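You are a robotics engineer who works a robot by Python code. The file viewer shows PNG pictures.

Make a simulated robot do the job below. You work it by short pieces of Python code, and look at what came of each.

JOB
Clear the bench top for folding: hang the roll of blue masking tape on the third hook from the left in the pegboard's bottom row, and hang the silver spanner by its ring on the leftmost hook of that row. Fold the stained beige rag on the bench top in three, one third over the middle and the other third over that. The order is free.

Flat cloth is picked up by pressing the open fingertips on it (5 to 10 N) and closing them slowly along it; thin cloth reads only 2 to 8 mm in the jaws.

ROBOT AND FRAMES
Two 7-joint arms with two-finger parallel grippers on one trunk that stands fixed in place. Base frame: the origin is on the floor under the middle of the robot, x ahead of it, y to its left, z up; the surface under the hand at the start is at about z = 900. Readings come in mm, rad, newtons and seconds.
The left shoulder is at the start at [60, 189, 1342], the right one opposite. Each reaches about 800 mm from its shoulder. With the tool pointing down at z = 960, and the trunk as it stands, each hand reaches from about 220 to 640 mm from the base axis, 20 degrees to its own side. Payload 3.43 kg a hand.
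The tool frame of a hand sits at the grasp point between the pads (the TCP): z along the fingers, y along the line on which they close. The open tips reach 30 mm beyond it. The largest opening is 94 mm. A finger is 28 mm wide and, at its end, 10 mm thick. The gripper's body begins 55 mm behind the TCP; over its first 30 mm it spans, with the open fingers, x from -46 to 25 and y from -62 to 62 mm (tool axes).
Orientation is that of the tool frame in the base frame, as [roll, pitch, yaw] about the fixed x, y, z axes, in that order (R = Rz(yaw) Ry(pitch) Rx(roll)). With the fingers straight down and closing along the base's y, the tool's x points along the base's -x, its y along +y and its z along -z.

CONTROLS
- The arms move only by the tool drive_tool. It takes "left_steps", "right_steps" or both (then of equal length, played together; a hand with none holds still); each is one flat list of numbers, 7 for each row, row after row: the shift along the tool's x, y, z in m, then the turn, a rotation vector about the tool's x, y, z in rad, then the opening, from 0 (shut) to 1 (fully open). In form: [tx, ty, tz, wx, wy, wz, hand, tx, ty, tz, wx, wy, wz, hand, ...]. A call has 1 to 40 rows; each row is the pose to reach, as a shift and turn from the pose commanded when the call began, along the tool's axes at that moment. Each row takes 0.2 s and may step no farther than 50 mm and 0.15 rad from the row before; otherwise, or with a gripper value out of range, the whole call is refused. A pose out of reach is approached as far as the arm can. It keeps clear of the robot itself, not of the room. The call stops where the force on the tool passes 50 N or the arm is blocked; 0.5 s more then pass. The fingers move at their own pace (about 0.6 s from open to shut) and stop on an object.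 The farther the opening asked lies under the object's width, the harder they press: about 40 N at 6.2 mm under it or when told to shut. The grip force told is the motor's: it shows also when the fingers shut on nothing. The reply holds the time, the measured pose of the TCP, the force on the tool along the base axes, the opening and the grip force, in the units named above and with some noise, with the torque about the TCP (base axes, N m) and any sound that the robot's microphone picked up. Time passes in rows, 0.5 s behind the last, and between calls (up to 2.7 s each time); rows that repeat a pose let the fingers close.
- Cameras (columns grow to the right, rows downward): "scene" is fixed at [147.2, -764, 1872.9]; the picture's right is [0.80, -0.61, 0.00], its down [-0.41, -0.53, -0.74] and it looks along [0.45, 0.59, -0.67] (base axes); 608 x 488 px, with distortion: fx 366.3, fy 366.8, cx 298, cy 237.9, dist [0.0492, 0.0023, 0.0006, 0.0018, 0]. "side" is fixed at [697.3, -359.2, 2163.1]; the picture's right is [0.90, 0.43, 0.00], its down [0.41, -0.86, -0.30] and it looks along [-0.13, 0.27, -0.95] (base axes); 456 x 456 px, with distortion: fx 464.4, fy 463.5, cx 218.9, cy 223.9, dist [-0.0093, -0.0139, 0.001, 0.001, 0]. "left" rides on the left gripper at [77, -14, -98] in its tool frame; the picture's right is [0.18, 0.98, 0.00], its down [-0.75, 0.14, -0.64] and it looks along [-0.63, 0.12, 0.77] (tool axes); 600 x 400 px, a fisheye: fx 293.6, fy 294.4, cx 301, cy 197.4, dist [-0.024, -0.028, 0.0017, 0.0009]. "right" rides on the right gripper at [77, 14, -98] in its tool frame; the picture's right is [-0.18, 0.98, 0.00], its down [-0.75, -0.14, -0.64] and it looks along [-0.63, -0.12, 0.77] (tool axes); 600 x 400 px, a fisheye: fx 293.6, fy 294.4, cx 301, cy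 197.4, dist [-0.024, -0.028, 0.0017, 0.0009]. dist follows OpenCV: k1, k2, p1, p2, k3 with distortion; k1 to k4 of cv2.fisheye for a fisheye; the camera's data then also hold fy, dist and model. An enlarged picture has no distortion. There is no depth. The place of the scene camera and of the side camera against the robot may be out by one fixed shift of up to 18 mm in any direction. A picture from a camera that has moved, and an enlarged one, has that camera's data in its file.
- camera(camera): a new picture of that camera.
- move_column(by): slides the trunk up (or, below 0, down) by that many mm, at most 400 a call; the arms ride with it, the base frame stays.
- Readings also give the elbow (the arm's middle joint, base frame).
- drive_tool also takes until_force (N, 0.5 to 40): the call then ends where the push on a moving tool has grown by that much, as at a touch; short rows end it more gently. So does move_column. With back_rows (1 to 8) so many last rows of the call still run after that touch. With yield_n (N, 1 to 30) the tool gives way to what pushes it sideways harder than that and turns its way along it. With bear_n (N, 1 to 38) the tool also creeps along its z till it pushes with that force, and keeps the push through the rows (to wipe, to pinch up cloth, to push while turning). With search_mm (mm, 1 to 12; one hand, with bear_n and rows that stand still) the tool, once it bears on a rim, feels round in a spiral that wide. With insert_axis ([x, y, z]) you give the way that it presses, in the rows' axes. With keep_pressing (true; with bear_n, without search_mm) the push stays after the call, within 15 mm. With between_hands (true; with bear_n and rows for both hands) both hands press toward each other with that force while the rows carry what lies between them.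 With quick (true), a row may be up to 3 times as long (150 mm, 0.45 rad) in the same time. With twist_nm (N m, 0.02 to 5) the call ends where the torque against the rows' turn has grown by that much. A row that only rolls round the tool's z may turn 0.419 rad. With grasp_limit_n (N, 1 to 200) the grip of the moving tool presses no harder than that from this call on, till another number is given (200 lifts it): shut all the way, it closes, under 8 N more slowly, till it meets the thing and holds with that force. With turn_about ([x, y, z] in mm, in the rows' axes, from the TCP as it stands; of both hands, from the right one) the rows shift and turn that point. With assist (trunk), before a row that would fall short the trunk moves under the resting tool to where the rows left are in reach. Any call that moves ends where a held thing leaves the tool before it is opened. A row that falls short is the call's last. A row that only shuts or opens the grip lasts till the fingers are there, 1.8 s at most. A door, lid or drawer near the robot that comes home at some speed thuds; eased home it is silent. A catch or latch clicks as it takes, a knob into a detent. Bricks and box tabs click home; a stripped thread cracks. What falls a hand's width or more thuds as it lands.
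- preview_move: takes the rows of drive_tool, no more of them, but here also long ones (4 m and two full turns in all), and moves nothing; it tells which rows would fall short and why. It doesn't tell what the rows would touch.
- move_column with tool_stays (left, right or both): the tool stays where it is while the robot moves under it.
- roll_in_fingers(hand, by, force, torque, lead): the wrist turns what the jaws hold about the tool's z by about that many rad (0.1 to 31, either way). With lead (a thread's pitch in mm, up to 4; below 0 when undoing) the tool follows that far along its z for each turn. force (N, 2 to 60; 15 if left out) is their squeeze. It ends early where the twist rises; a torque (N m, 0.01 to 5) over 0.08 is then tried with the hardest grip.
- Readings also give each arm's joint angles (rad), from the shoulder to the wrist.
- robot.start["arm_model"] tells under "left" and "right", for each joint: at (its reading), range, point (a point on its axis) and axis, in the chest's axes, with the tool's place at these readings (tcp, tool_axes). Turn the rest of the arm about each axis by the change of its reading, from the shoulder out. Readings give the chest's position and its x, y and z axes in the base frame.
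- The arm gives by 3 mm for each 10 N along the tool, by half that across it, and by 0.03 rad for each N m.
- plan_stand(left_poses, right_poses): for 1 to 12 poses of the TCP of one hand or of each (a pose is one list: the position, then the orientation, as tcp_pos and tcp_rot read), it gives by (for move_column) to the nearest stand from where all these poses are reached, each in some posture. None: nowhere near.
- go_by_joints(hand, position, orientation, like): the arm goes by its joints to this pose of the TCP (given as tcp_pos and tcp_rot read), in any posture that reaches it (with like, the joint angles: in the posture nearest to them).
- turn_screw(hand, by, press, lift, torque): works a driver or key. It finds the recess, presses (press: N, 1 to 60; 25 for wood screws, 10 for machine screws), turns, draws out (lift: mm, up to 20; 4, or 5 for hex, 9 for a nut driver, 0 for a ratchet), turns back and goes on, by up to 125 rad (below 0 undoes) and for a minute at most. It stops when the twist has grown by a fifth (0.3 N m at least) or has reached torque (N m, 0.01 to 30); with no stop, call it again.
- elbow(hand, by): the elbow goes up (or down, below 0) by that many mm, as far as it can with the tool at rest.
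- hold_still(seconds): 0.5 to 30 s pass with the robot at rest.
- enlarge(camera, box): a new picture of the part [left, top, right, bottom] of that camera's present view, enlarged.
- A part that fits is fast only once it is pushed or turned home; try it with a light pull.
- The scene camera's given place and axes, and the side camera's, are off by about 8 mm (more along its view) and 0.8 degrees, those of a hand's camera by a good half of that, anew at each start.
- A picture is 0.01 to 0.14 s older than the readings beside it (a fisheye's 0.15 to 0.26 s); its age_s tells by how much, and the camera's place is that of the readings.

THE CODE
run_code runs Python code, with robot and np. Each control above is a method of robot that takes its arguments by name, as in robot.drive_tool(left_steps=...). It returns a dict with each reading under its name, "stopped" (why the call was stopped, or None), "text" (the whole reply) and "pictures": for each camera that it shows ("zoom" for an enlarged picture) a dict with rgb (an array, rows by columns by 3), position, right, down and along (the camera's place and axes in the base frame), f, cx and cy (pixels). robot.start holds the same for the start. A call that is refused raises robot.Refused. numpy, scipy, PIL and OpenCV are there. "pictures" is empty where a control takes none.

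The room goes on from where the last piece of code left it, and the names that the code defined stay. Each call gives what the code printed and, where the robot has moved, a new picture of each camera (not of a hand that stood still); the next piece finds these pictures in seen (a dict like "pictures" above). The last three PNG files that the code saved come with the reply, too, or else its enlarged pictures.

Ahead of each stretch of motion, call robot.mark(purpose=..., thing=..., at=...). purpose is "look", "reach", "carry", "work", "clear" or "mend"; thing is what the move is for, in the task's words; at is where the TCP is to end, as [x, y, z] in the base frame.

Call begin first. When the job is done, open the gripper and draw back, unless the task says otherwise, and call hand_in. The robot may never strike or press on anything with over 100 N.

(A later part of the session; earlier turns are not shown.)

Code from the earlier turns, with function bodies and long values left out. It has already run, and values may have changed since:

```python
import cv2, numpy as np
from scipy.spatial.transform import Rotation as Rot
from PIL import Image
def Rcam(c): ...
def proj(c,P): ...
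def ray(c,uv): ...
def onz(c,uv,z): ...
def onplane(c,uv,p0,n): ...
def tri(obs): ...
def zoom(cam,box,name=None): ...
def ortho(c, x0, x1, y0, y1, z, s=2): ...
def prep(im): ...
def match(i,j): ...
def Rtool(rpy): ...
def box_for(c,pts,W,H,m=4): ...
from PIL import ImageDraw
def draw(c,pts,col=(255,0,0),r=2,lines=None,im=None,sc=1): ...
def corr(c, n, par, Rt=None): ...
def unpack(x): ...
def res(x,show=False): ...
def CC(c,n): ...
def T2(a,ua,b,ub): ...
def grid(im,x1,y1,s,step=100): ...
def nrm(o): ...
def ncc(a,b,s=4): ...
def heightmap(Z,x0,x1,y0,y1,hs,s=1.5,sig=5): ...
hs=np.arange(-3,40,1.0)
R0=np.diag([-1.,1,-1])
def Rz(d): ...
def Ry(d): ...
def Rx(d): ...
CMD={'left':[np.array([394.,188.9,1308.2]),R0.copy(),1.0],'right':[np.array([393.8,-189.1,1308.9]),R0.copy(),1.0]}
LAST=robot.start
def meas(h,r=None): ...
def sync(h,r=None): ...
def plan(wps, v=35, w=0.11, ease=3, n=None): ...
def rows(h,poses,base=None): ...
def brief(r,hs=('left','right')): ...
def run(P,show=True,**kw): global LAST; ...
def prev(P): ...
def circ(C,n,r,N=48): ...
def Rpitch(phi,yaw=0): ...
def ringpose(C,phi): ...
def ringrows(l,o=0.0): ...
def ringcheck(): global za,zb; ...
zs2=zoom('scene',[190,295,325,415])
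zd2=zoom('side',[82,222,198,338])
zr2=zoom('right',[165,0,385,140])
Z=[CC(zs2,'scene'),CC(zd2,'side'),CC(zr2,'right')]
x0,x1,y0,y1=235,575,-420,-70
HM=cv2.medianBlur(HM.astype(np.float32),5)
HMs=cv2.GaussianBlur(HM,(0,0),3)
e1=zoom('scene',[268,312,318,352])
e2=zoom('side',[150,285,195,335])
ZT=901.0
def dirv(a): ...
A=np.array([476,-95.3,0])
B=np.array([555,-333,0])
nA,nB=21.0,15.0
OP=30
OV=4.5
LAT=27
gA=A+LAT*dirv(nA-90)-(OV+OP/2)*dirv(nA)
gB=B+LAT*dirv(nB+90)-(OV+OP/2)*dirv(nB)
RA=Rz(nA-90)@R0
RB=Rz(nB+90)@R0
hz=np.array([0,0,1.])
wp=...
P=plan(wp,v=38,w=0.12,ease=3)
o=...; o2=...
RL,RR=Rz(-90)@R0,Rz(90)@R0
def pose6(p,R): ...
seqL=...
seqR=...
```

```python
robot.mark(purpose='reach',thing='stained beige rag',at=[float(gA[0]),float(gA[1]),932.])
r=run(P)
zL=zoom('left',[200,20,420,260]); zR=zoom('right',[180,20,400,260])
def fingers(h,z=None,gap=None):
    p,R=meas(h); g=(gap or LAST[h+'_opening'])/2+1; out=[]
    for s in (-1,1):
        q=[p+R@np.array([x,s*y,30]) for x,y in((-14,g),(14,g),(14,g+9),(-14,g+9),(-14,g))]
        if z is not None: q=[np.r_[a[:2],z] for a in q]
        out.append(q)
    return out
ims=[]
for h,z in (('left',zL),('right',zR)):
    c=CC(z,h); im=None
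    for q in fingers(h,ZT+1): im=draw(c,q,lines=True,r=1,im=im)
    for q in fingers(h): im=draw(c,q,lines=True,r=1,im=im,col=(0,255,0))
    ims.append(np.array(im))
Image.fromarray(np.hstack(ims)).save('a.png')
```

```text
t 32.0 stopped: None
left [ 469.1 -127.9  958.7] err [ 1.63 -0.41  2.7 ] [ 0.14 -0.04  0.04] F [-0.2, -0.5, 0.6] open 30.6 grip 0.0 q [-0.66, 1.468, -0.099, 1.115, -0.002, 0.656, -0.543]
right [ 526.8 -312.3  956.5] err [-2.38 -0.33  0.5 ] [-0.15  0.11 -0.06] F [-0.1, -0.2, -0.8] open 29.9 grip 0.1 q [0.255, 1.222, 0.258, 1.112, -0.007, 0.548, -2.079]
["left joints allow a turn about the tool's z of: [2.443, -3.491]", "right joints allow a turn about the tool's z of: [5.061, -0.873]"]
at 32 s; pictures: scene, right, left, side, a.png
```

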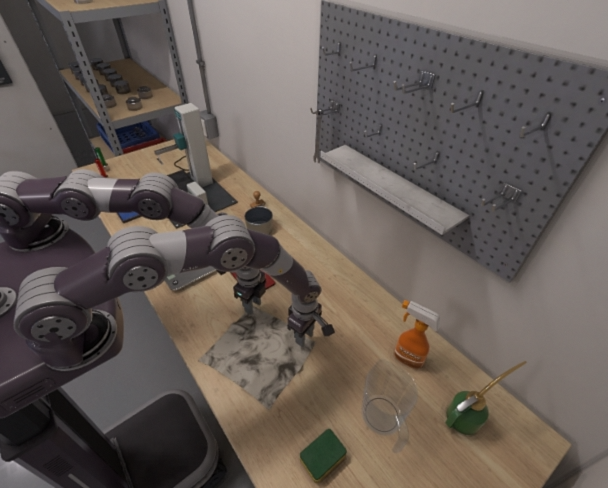

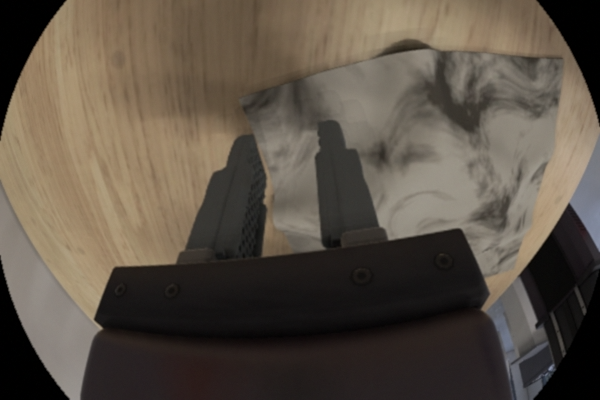

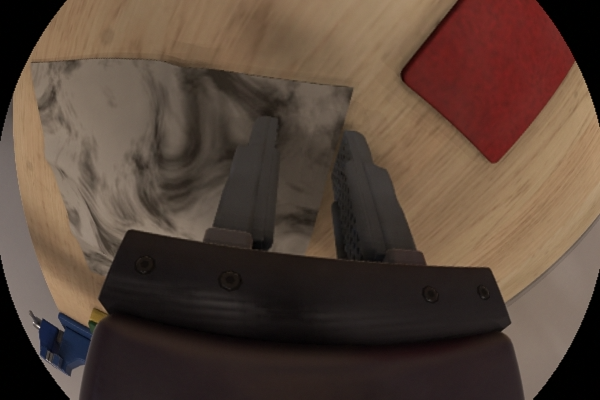

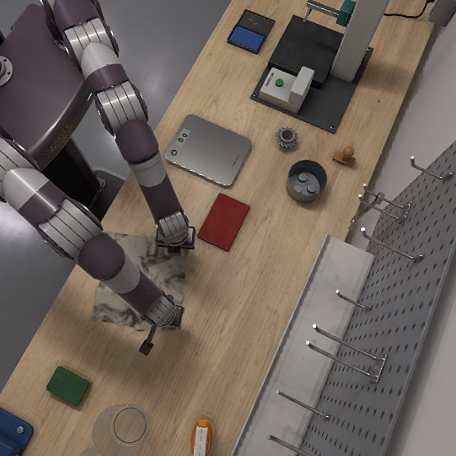

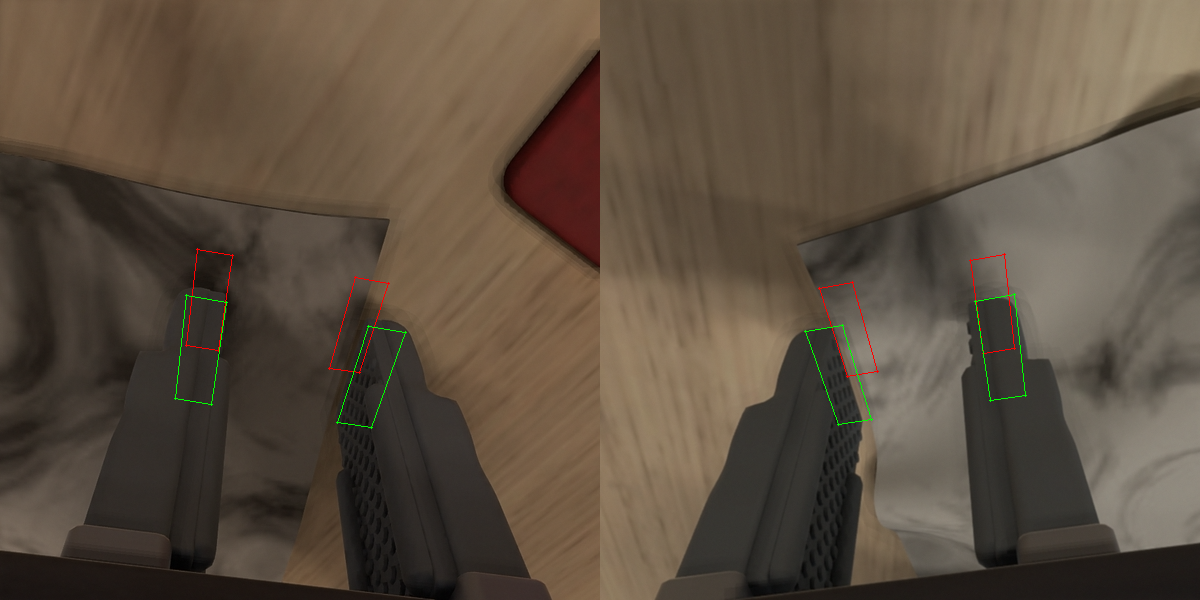

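```python
pl,Rl,o=CMD['left']; pr,Rr,_=CMD['right']
tl=pl-0.7*dirv(nA); tl[2]=931.5; tr=pr+2.7*dirv(nB); tr[2]=933.3
P=plan({'left':[(tl,Rl,None)],'right':[(tr,Rr,None)]},v=8,ease=1.5)
r=run(P)
ops=[30]*5+[26,22,18,14,10,6,0,0,0]
r=run({'left':[(tl,Rl,x/94) for x in ops],'right':[(tr,Rr,x/94) for x in ops]},bear_n=7)
zL=zoom('left',[220,40,400,240]); zR=zoom('right',[200,40,380,240])
```

```text
t 33.4 stopped: None
left [ 466.5 -127.9  933.5] err [-0.32 -0.15  2.  ] [ 0.14 -0.04  0.04] F [-0.9, 0.3, -0.4] open 30.6 grip 0.0 q [-0.661, 1.545, -0.098, 1.04, -0.002, 0.654, -0.541]
right [ 530.7 -311.5  934.6] err [-1.08 -0.23  1.3 ] [-0.15  0.11 -0.06] F [0.7, -0.3, 0.1] open 29.9 grip 0.1 q [0.251, 1.307, 0.244, 1.04, -0.007, 0.55, -2.077]
["left joints allow a turn about the tool's z of: [2.443, -3.491]", "right joints allow a turn about the tool's z of: [5.061, -0.873]"]
t 37.8 stopped: None
left [ 468.4 -127.8  931.4] err [ 1.58 -0.05 -0.1 ] [-0.28 -0.07  0.21] F [-0.1, -2.3, 6.5] open 1.9 grip 39.8 q [-0.658, 1.55, -0.096, 1.03, 0.005, 0.651, -0.546]
right [ 531.6 -310.5  930.6] err [-0.18  0.77 -2.7 ] [-0.15 -0.31  0.  ] F [0.6, 0.0, 8.1] open 2.2 grip 40.1 q [0.253, 1.316, 0.244, 1.031, 0.0, 0.543, -2.087]
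["left joints allow a turn about the tool's z of: [2.443, -3.491]", "right joints allow a turn about the tool's z of: [5.061, -0.873]"]
at 39 s; pictures: scene, right, left, side, 139_zoom.png, 140_zoom.png
```

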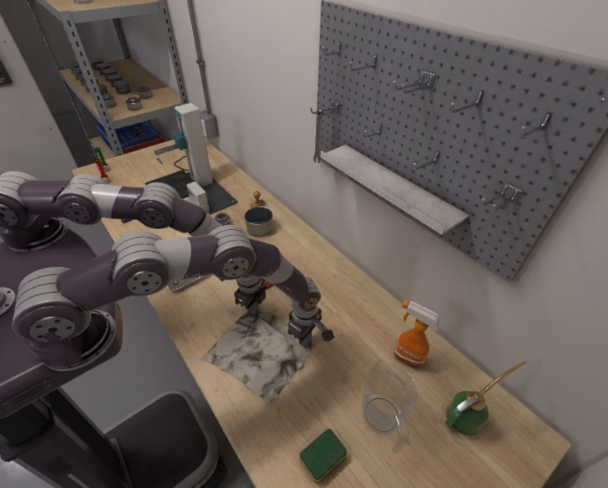

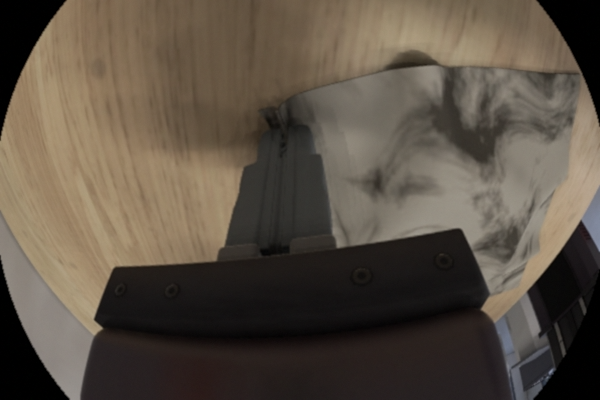

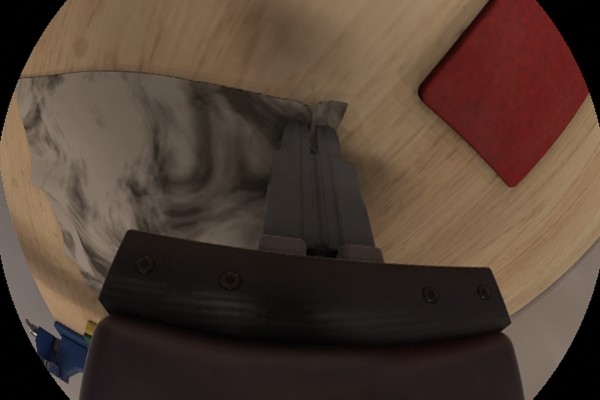

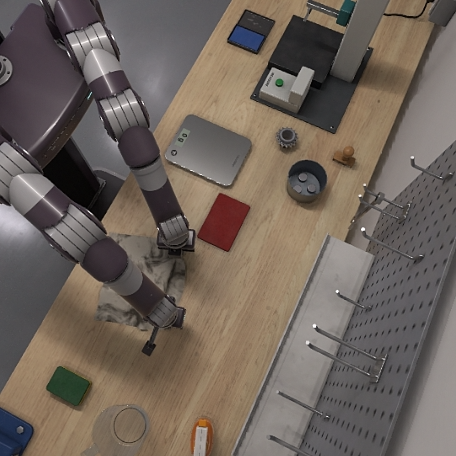

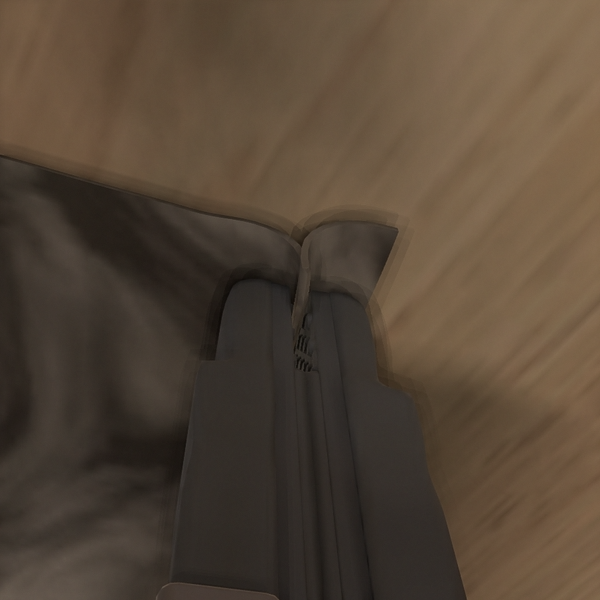

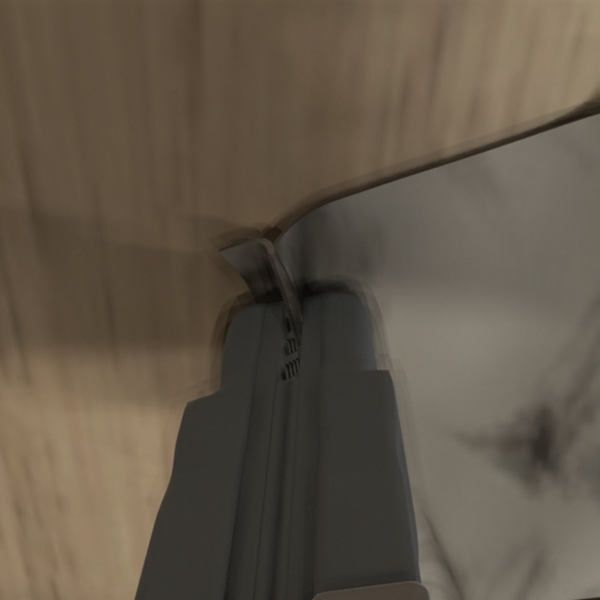

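```python
CMD['left'][0][2]=928.5; CMD['right'][0][2]=928.0
pl,pr=CMD['left'][0].copy(),CMD['right'][0].copy()
M0=(pl+pr)/2; d=pl-pr; D0=np.linalg.norm(d[:2]); a0=np.degrees(np.arctan2(d[1],d[0]))-90; print(M0,D0,a0)
def pair(M,a,D,tilt=0,o=None):
    M=np.array(M,float); e=dirv(a+90)*D/2
    return (M+e,Rz(a)@Ry(tilt)@RL,o),(M-e,Rz(a)@Ry(tilt)@RR,o)
def pairs_(l):
    q=[pair(*x) for x in l]; return {'left':[x[0] for x in q],'right':[x[1] for x in q]}
n0=dirv(a0); Mxy=M0*[1,1,0]
YC=-52
wp=pairs_([(Mxy-8*n0+955*hz,a0,D0+1),(Mxy-55*n0+1020*hz,a0,D0+4),(Mxy-115*n0+1110*hz,a0,D0+5),((358,-222,1170),14,D0+6),((320,-135,1174),6,D0+6),((288,YC,1158),0,D0+6)])
P=plan(wp,v=22,w=0.08,ease=4); prev(P)
robot.mark(purpose='carry',thing='stained beige rag',at=[288.,YC+100.,1158.])
r=run(P)
```

```text
[ 499.3  -219.51  928.25] 194.68222246635216 19.493899692082863
27 rows: every row is in reach
t 45.8 stopped: None
left [ 288.    50.  1158.5] err [0.   1.66 0.5 ] [ 0.4  -0.15  0.13] F [0.4, -1.6, 0.3] open 1.9 grip 39.6 q [-0.552, 0.328, 0.187, 2.356, -0.024, 0.271, -0.991]
right [ 287.1 -152.4 1160.2] err [-0.9  -0.06  2.2 ] [-0.06  0.09  0.27] F [0.3, 1.0, -0.2] open 2.2 grip 39.6 q [-0.166, 0.045, 0.538, 2.285, -0.003, 0.274, -1.405]
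["left joints allow a turn about the tool's z of: [1.92, -4.014]", "right joints allow a turn about the tool's z of: [4.363, -1.571]"]
at 46 s; pictures: scene, right, left, side
```

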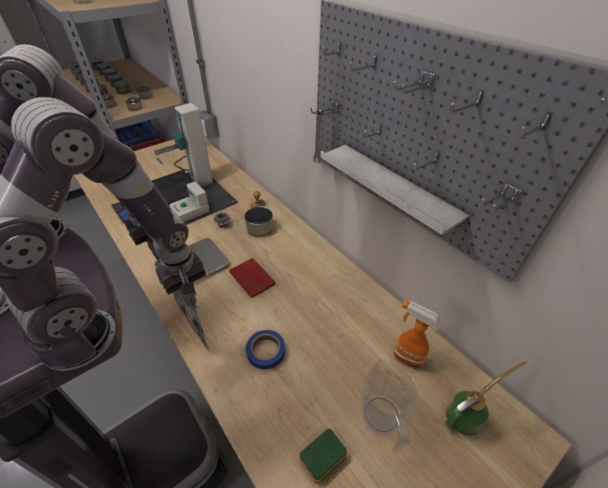

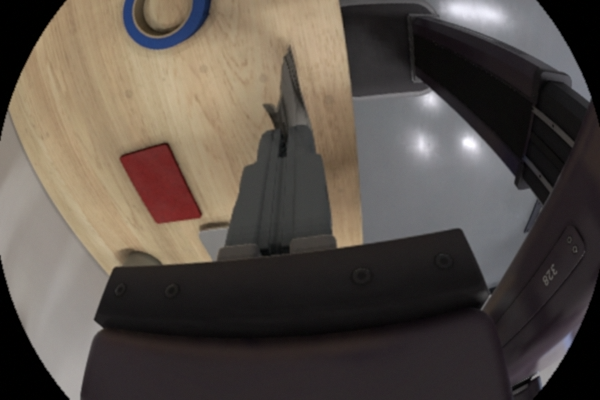

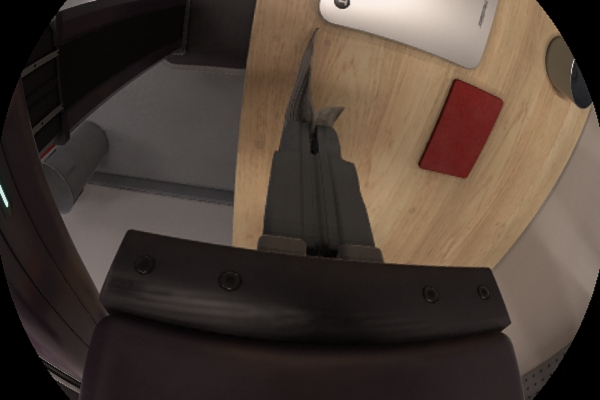

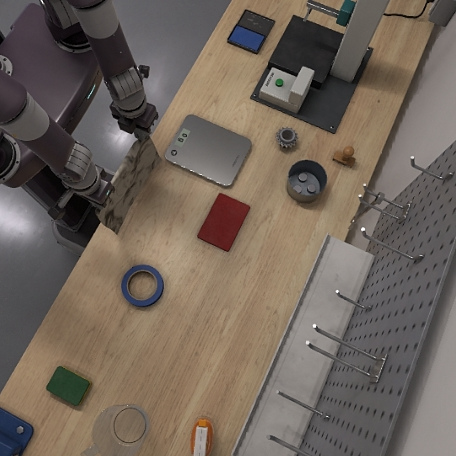

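```python
zd3=zoom('side',[80,115,200,245]); zs3=zoom('scene',[140,255,260,365])
c=CC(zd3,'side')
def orthox(c,x,y0,y1,z0,z1,s=3):
    ys=np.arange(y0,y1,1/s); zz=np.arange(z1,z0,-1/s); Zz,Y=np.meshgrid(zz,ys,indexing='ij')
    uv=proj(c,np.stack([np.full(Y.size,x),Y.ravel(),Zz.ravel()],1)).astype(np.float32).reshape(Y.shape+(2,))
    return cv2.remap(np.ascontiguousarray(c['rgb']),uv[...,0],uv[...,1],cv2.INTER_LINEAR)
o=orthox(c,287.5,-200,100,890,1170,2.5)
im=Image.fromarray(o); d=ImageDraw.Draw(im)
for z in range(900,1171,50): d.line([(0,(1170-z)*2.5),(750,(1170-z)*2.5)],fill=(0,255,255)); d.text((2,(1170-z)*2.5),str(z))
for y in range(-200,101,50): d.line([((y+200)*2.5,0),((y+200)*2.5,700)],fill=(0,255,255)); d.text(((y+200)*2.5+2,2),str(y))
im.save('a.png'); Image.fromarray(zd3['rgb']).save('b.png'); Image.fromarray(zs3['rgb']).save('c.png')
```

```text
at 46 s; pictures: a.png, b.png, c.png
```

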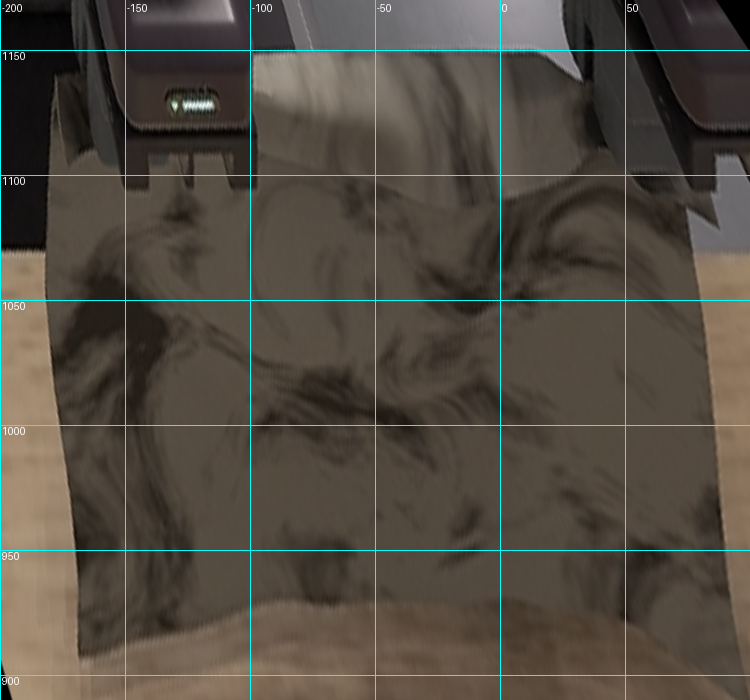

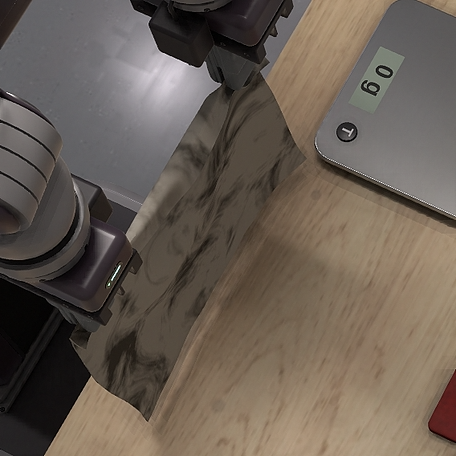

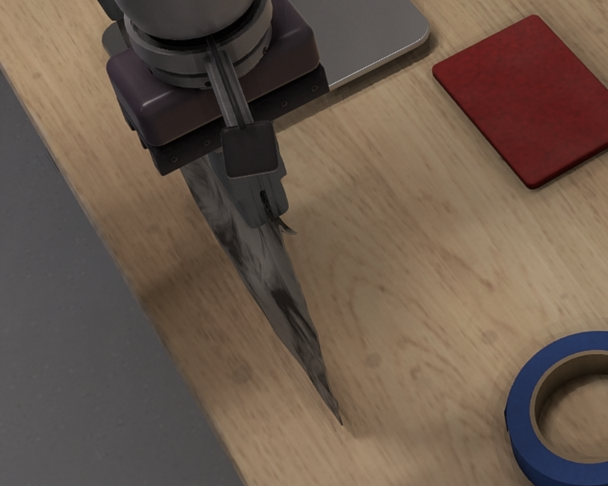

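```python
print('C',T2(zs3,(342,426),zd3,(149,421)))
zL=zoom('left',[260,10,380,140]); zR=zoom('right',[230,25,350,155])
cL=CC(seen['left'],'left'); cR=CC(seen['right'],'right')
print('D',tri([(CC(zd3,'side'),(306,160)),(cL,(317.5,27.5))]))
print('C',tri([(CC(zd3,'side'),(149,421)),(cR,(289.5,45))]))
zt1=zoom('side',[112,256,172,316]); zt2=zoom('scene',[232,322,300,376])
ims=[grid(ortho(CC(c,n),340,520,-355,-175,900+24,3),520,-175,3,20) for c,n in ((zt1,'side'),(zt2,'scene'))]
Image.fromarray(np.hstack(ims)).save('a.png'); Image.fromarray(np.hstack([zL['rgb'],zR['rgb']])).save('b.png')
```

```text
C (array([ 289.49, -168.21,  910.07]), array([0.06, 0.06]))
D (array([298.31,  87.73, 917.23]), array([0.38, 0.38]))
C (array([ 291.21, -169.93,  915.08]), array([0.86, 0.86]))
at 46 s; pictures: a.png, b.png
```

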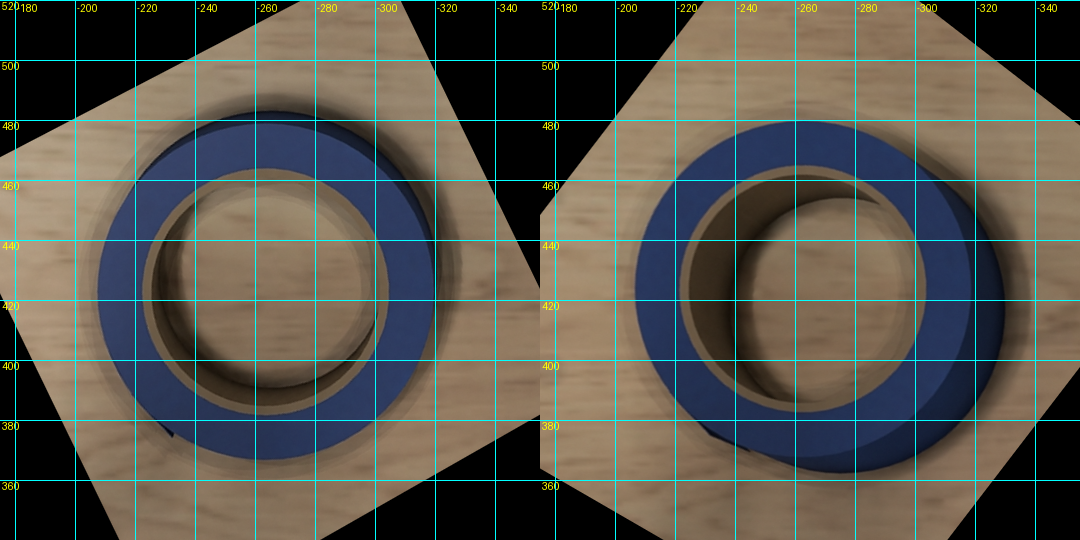

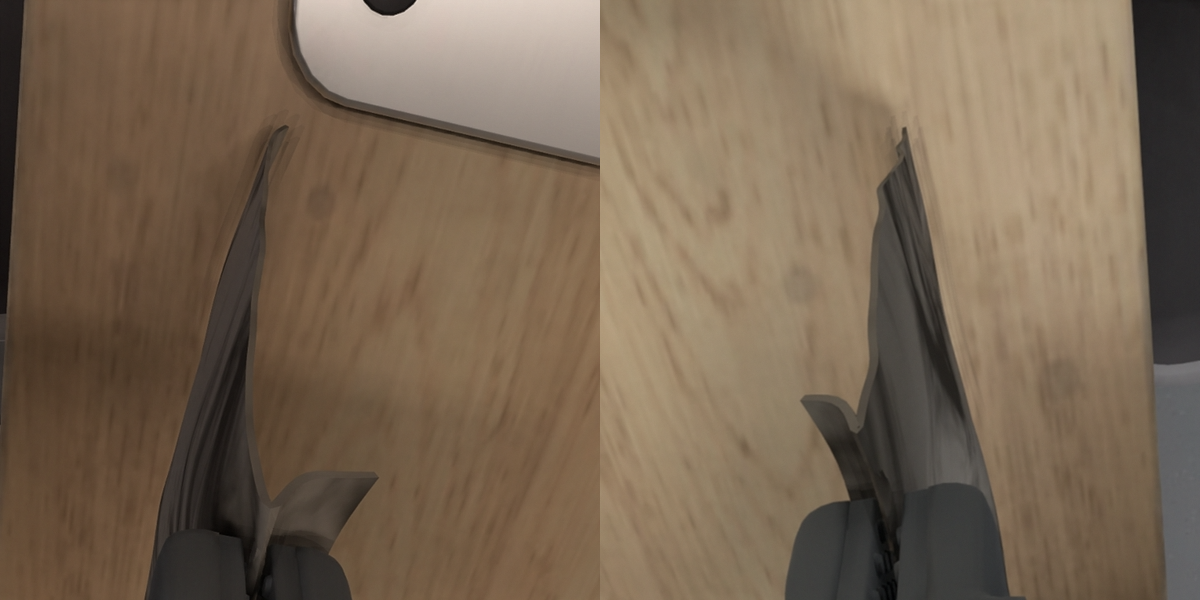

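```python
YC=-60; DD=D0+7
wp=pairs_([((297,YC+3,1146),0,DD),((330,YC,1125),0,DD),((370,YC,1090),0,DD),((414,YC,1045),0,DD),((444,YC,1010),0,DD)])
P=plan(wp,v=15,w=0.08,ease=3); prev(P)
robot.mark(purpose='work',thing='stained beige rag',at=[444.,YC+100.,1010.])
r=run(P)
zd4=zoom('side',[85,135,225,275]); zs4=zoom('scene',[155,240,295,370])
```

```text
18 rows: every row is in reach
t 50.1 stopped: None
left [ 445.2   42.8 1009.5] err [ 1.2   1.96 -0.5 ] [ 0.4  -0.15  0.13] F [0.8, -2.1, 0.0] open 1.9 grip 40.0 q [-0.37, 0.99, 0.171, 1.665, -0.021, 0.312, -1.178]
right [ 443.1 -160.4 1011. ] err [-0.9   0.44  1.  ] [0.06 0.09 0.27] F [-0.9, 1.9, 0.1] open 2.2 grip 40.4 q [-0.077, 0.775, 0.52, 1.567, -0.005, 0.279, -1.494]
["left joints allow a turn about the tool's z of: [1.745, -4.189]", "right joints allow a turn about the tool's z of: [4.363, -1.396]"]
at 50 s; pictures: scene, right, left, side, 153_zoom.png, 154_zoom.png
```

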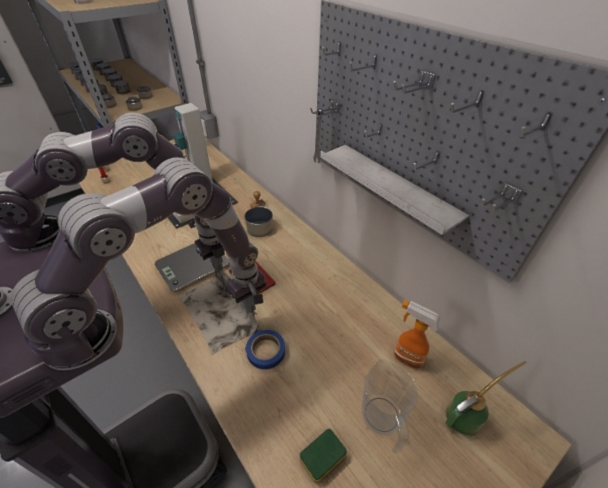

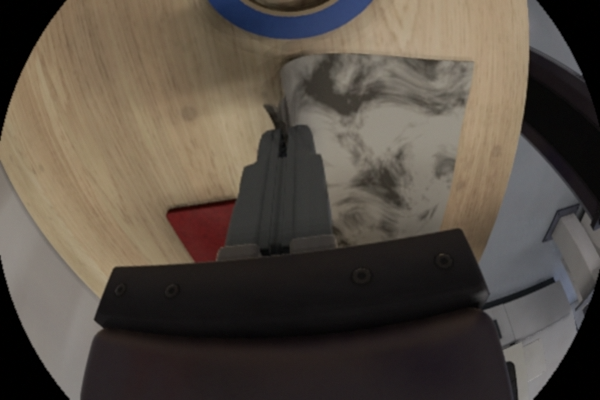

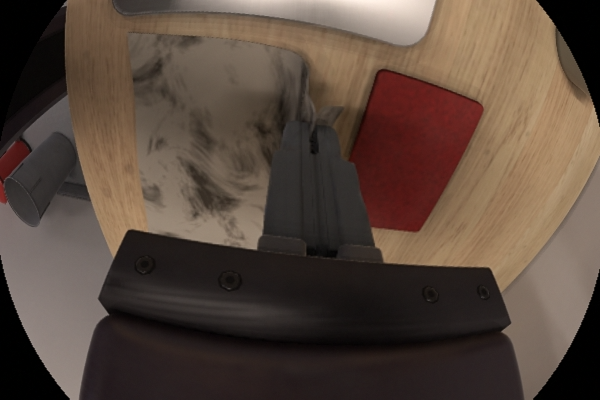

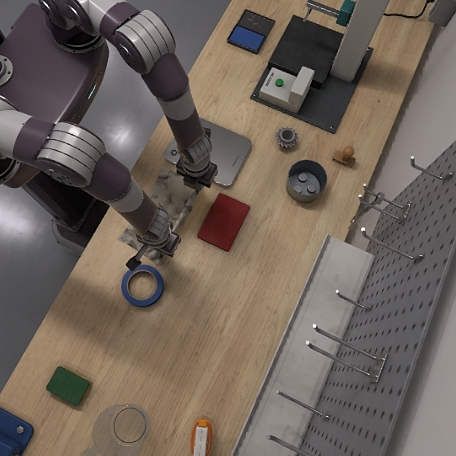

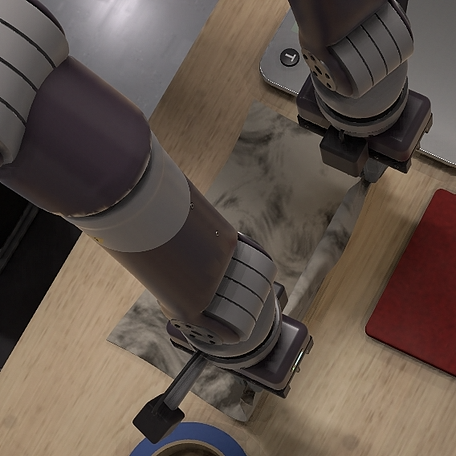

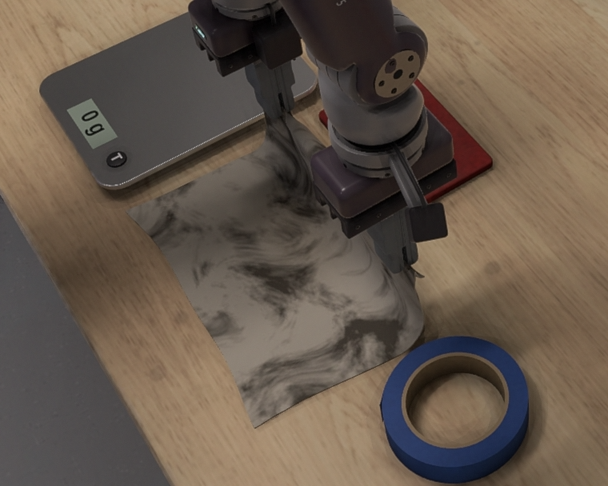

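```python
ims=[grid(ortho(CC(c,n),260,500,-220,120,902,2),500,120,2,20) for c,n in ((zs4,'scene'),(zd4,'side'))]
ims2=[grid(ortho(CC(seen[n],n),260,500,-220,120,902,2),500,120,2,20) for n in ('left','right')]
Image.fromarray(np.vstack([np.hstack(ims),np.hstack(ims2)])).save('a.png')
print('D',T2(zs4,(128,211),zd4,(252,103)),'C',T2(zs4,(254,428),zd4,(106,341)))
zL=zoom('left',[250,30,370,150]); zR=zoom('right',[235,35,355,155])
Image.fromarray(np.hstack([zL['rgb'],zR['rgb']])).save('b.png')
```

```text
D (array([303.77,  74.42, 906.9 ]), array([0.44, 0.44])) C (array([ 293.44, -178.36,  902.81]), array([0.83, 0.83]))
at 50 s; pictures: a.png, b.png
```

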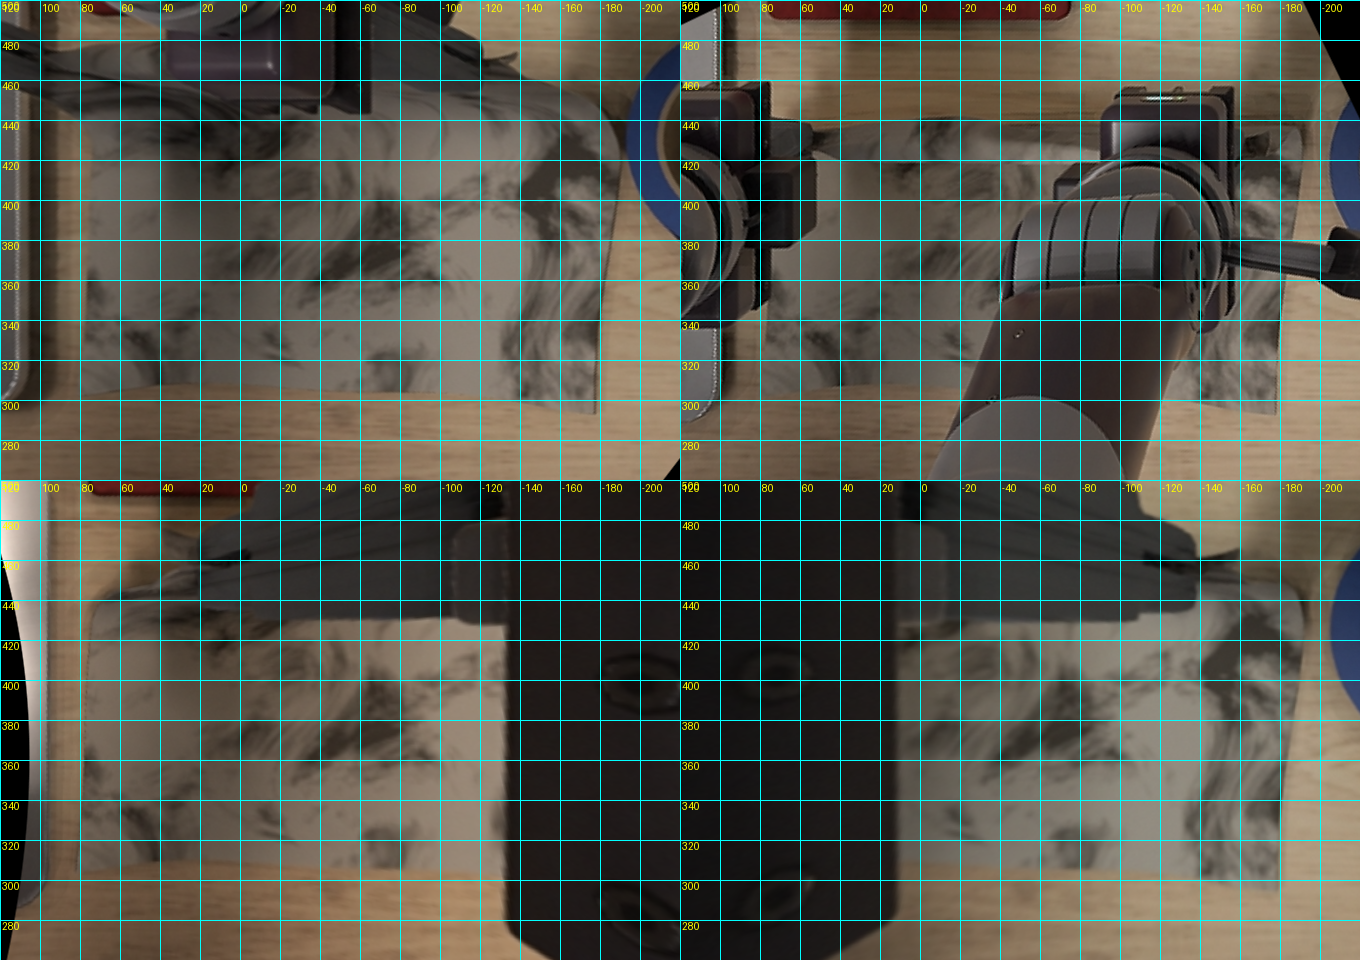

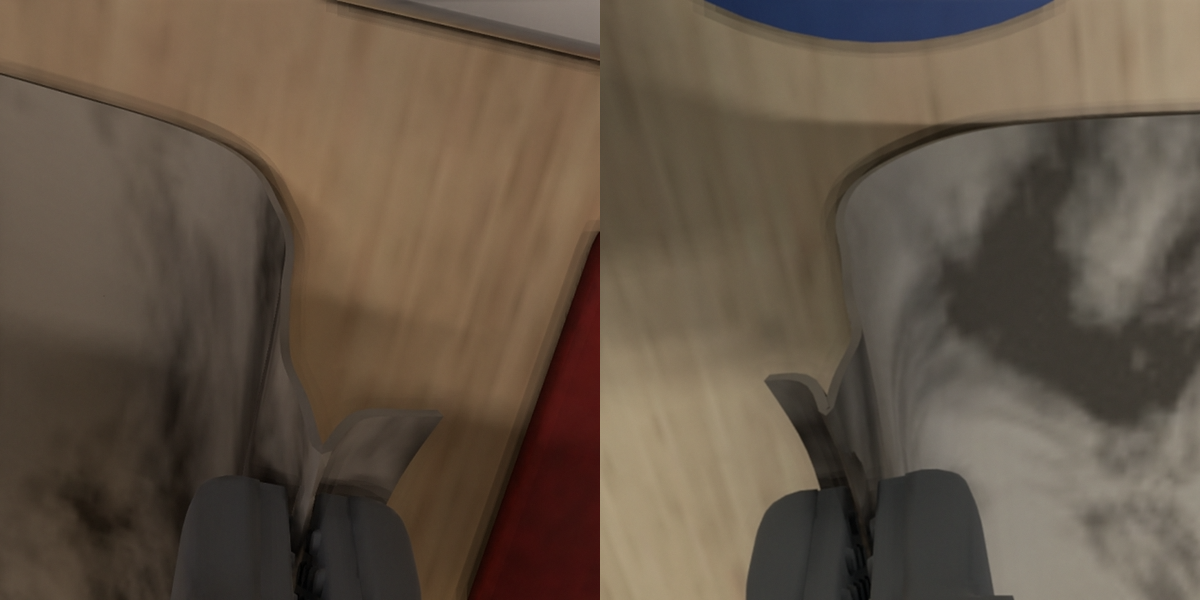

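```python
wp=pairs_([((450,YC,994),0,DD),((446,YC+1,975),0,DD),((434,YC+3,957),0,DD),((421,YC+4,946),0,DD-1)])
P=plan(wp,v=11,w=0.08,ease=2)
robot.mark(purpose='work',thing='stained beige rag',at=[421.,YC+104.,946.])
r=run(P)
zL=zoom('left',[240,30,400,190]); zR=zoom('right',[200,35,360,195]); zs4=zoom('scene',[170,265,285,365])
```

```text
t 52.3 stopped: None
left [422.1  44.8 945. ] err [ 1.1   0.46 -1.  ] [ 0.4  -0.15  0.13] F [0.6, -0.8, -1.1] open 1.9 grip 40.6 q [-0.382, 1.122, 0.236, 1.609, -0.04, 0.171, -1.147]
right [ 420.4 -155.9  944.9] err [-0.6   0.44 -1.1 ] [-0.06  0.09  0.27] F [-0.7, 1.4, 0.2] open 2.2 grip 39.7 q [-0.093, 0.925, 0.581, 1.496, -0.012, 0.14, -1.47]
["left joints allow a turn about the tool's z of: [1.745, -4.189]", "right joints allow a turn about the tool's z of: [4.363, -1.571]"]
at 52 s; pictures: scene, right, left, side, 159_zoom.png, 160_zoom.png, 161_zoom.png
```

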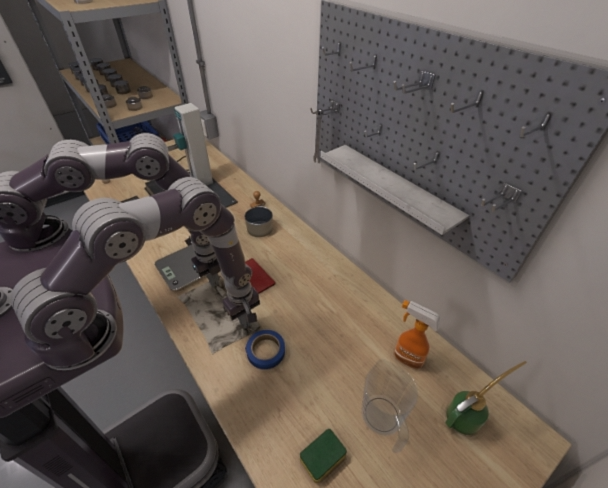

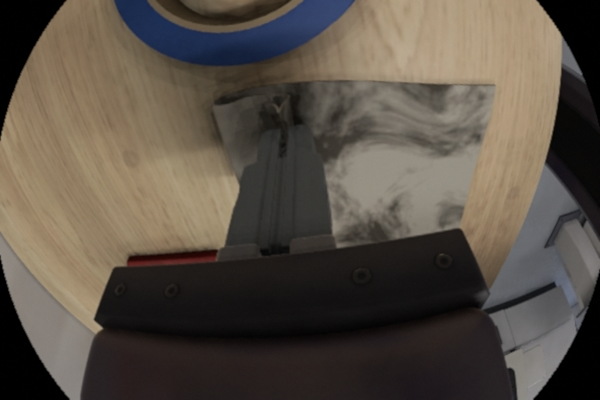

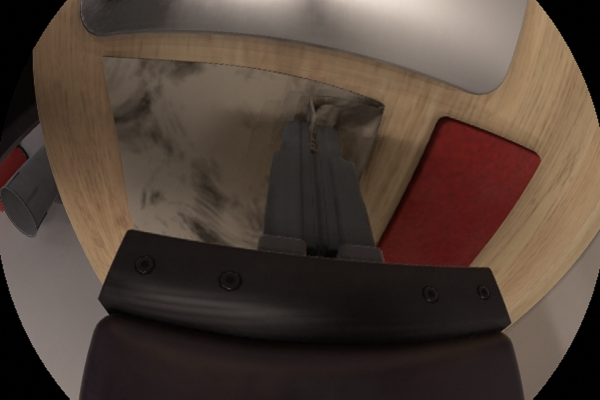

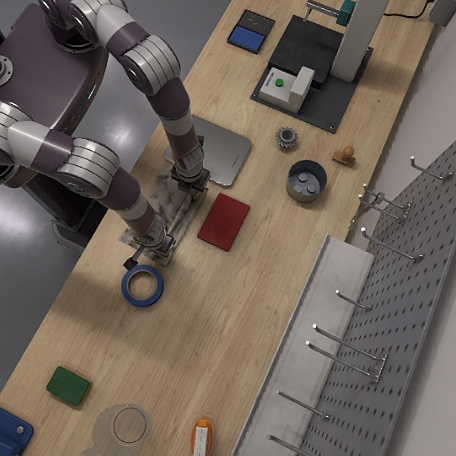

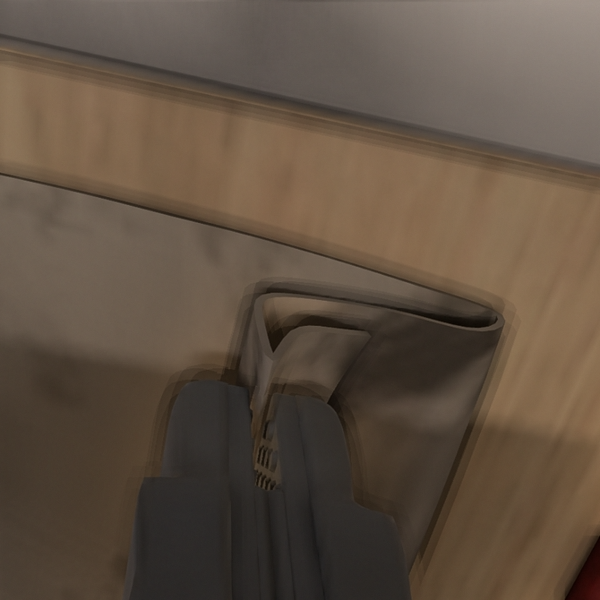

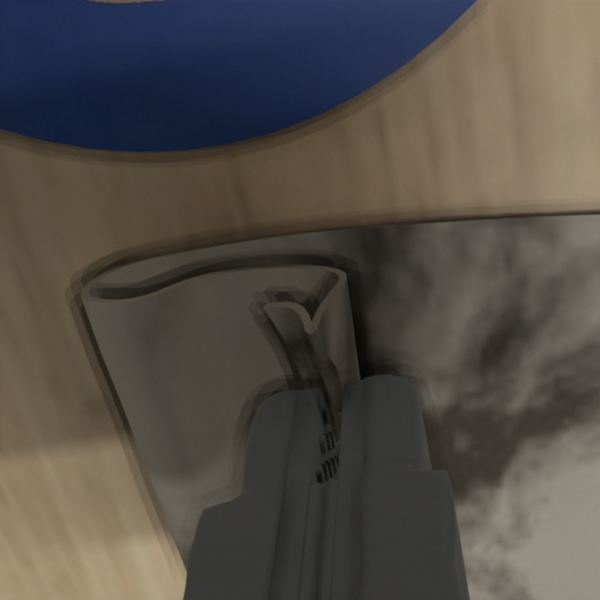

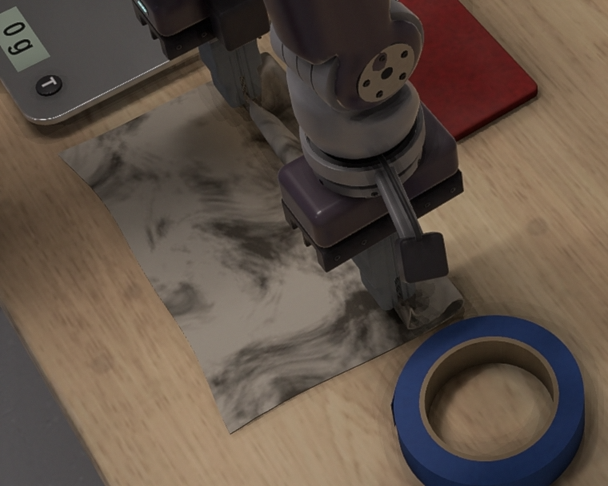

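```python
zd4=zoom('side',[145,175,215,245]); zs5=zoom('scene',[200,270,260,320])
for h,z,uv in (('left',zL,[(503,320),(258,293),(370,333)]),('right',zR,[(84,290),(345,270),(266,306)])):
    print(h,onz(CC(z,h),uv[:1],905),onz(CC(z,h),uv[1:2],905),onz(CC(z,h),uv[2:],912))
Image.fromarray(np.clip(zd4['rgb']*1.6,0,255).astype(np.uint8)).resize((800,800)).save('a.png'); Image.fromarray(np.clip(zs5['rgb']*1.6,0,255).astype(np.uint8)).save('b.png')
```

```text
left [[457.62  72.   905.  ]] [[419.55  69.26 905.  ]] [[436.23  68.91 912.  ]]
right [[ 455.75 -187.37  905.  ]] [[ 415.69 -183.12  905.  ]] [[ 427.58 -182.43  912.  ]]
at 52 s; pictures: a.png, b.png
```

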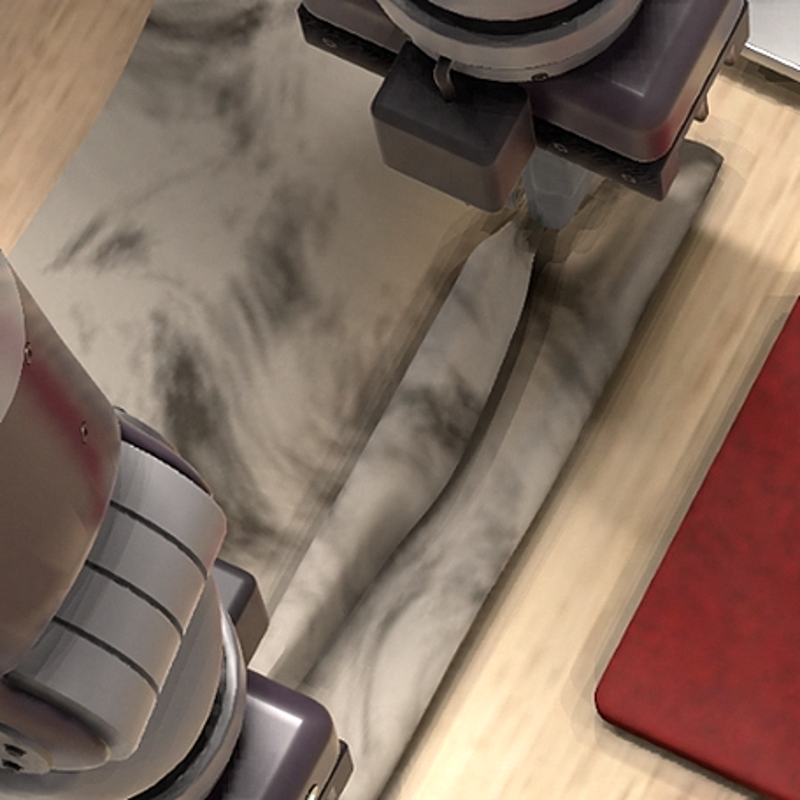

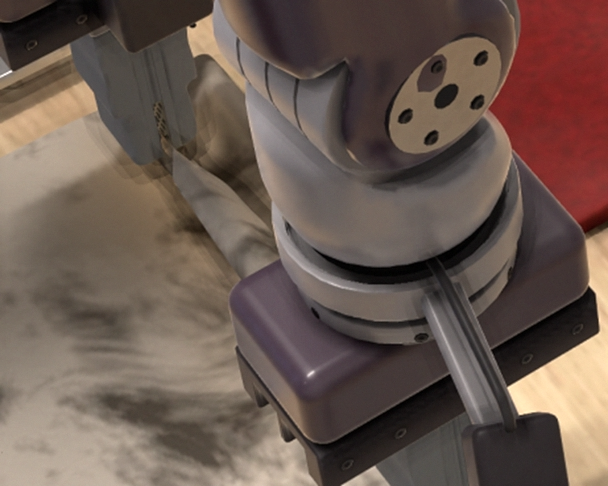

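```python
l=[(421,8,946),(418,20,946),(414,34,946),(409,48,946),(408,52,946)]
q=[pair((x,YC+4,z),0,DD-1,o=o/94) for x,o,z in l]
robot.mark(purpose='work',thing='stained beige rag',at=[408.,YC+104.,946.])
r=run({'left':[a[0] for a in q],'right':[a[1] for a in q]})
def look3(bL=[220,30,420,190],bR=[180,35,380,195],bd=[135,170,215,260],g=1.5):
    global zL,zR,zD
    zL=zoom('left',bL); zR=zoom('right',bR); zD=zoom('side',bd)
    Image.fromarray(np.clip(np.hstack([zL['rgb'],zR['rgb']])*g,0,255).astype(np.uint8)).save('a.png')
    Image.fromarray(np.clip(zD['rgb']*g,0,255).astype(np.uint8)).resize((800,800)).save('b.png')
look3()
```

```text
t 53.9 stopped: None
left [407.7  45.1 947.1] err [-0.3   0.76  1.1 ] [-0.06  0.26  0.13] F [0.0, -0.3, 0.8] open 51.7 grip 0.1 q [-0.391, 1.101, 0.253, 1.648, 0.014, 0.141, -1.19]
right [ 407.8 -157.2  945.1] err [-0.2  -0.86 -0.9 ] [0.06 0.26 0.05] F [0.1, 0.7, -0.1] open 51.9 grip 0.0 q [-0.091, 0.904, 0.602, 1.531, 0.009, 0.106, -1.489]
["left joints allow a turn about the tool's z of: [1.745, -4.189]", "right joints allow a turn about the tool's z of: [4.538, -1.571]"]
at 54 s; pictures: scene, right, left, side, a.png, b.png
```

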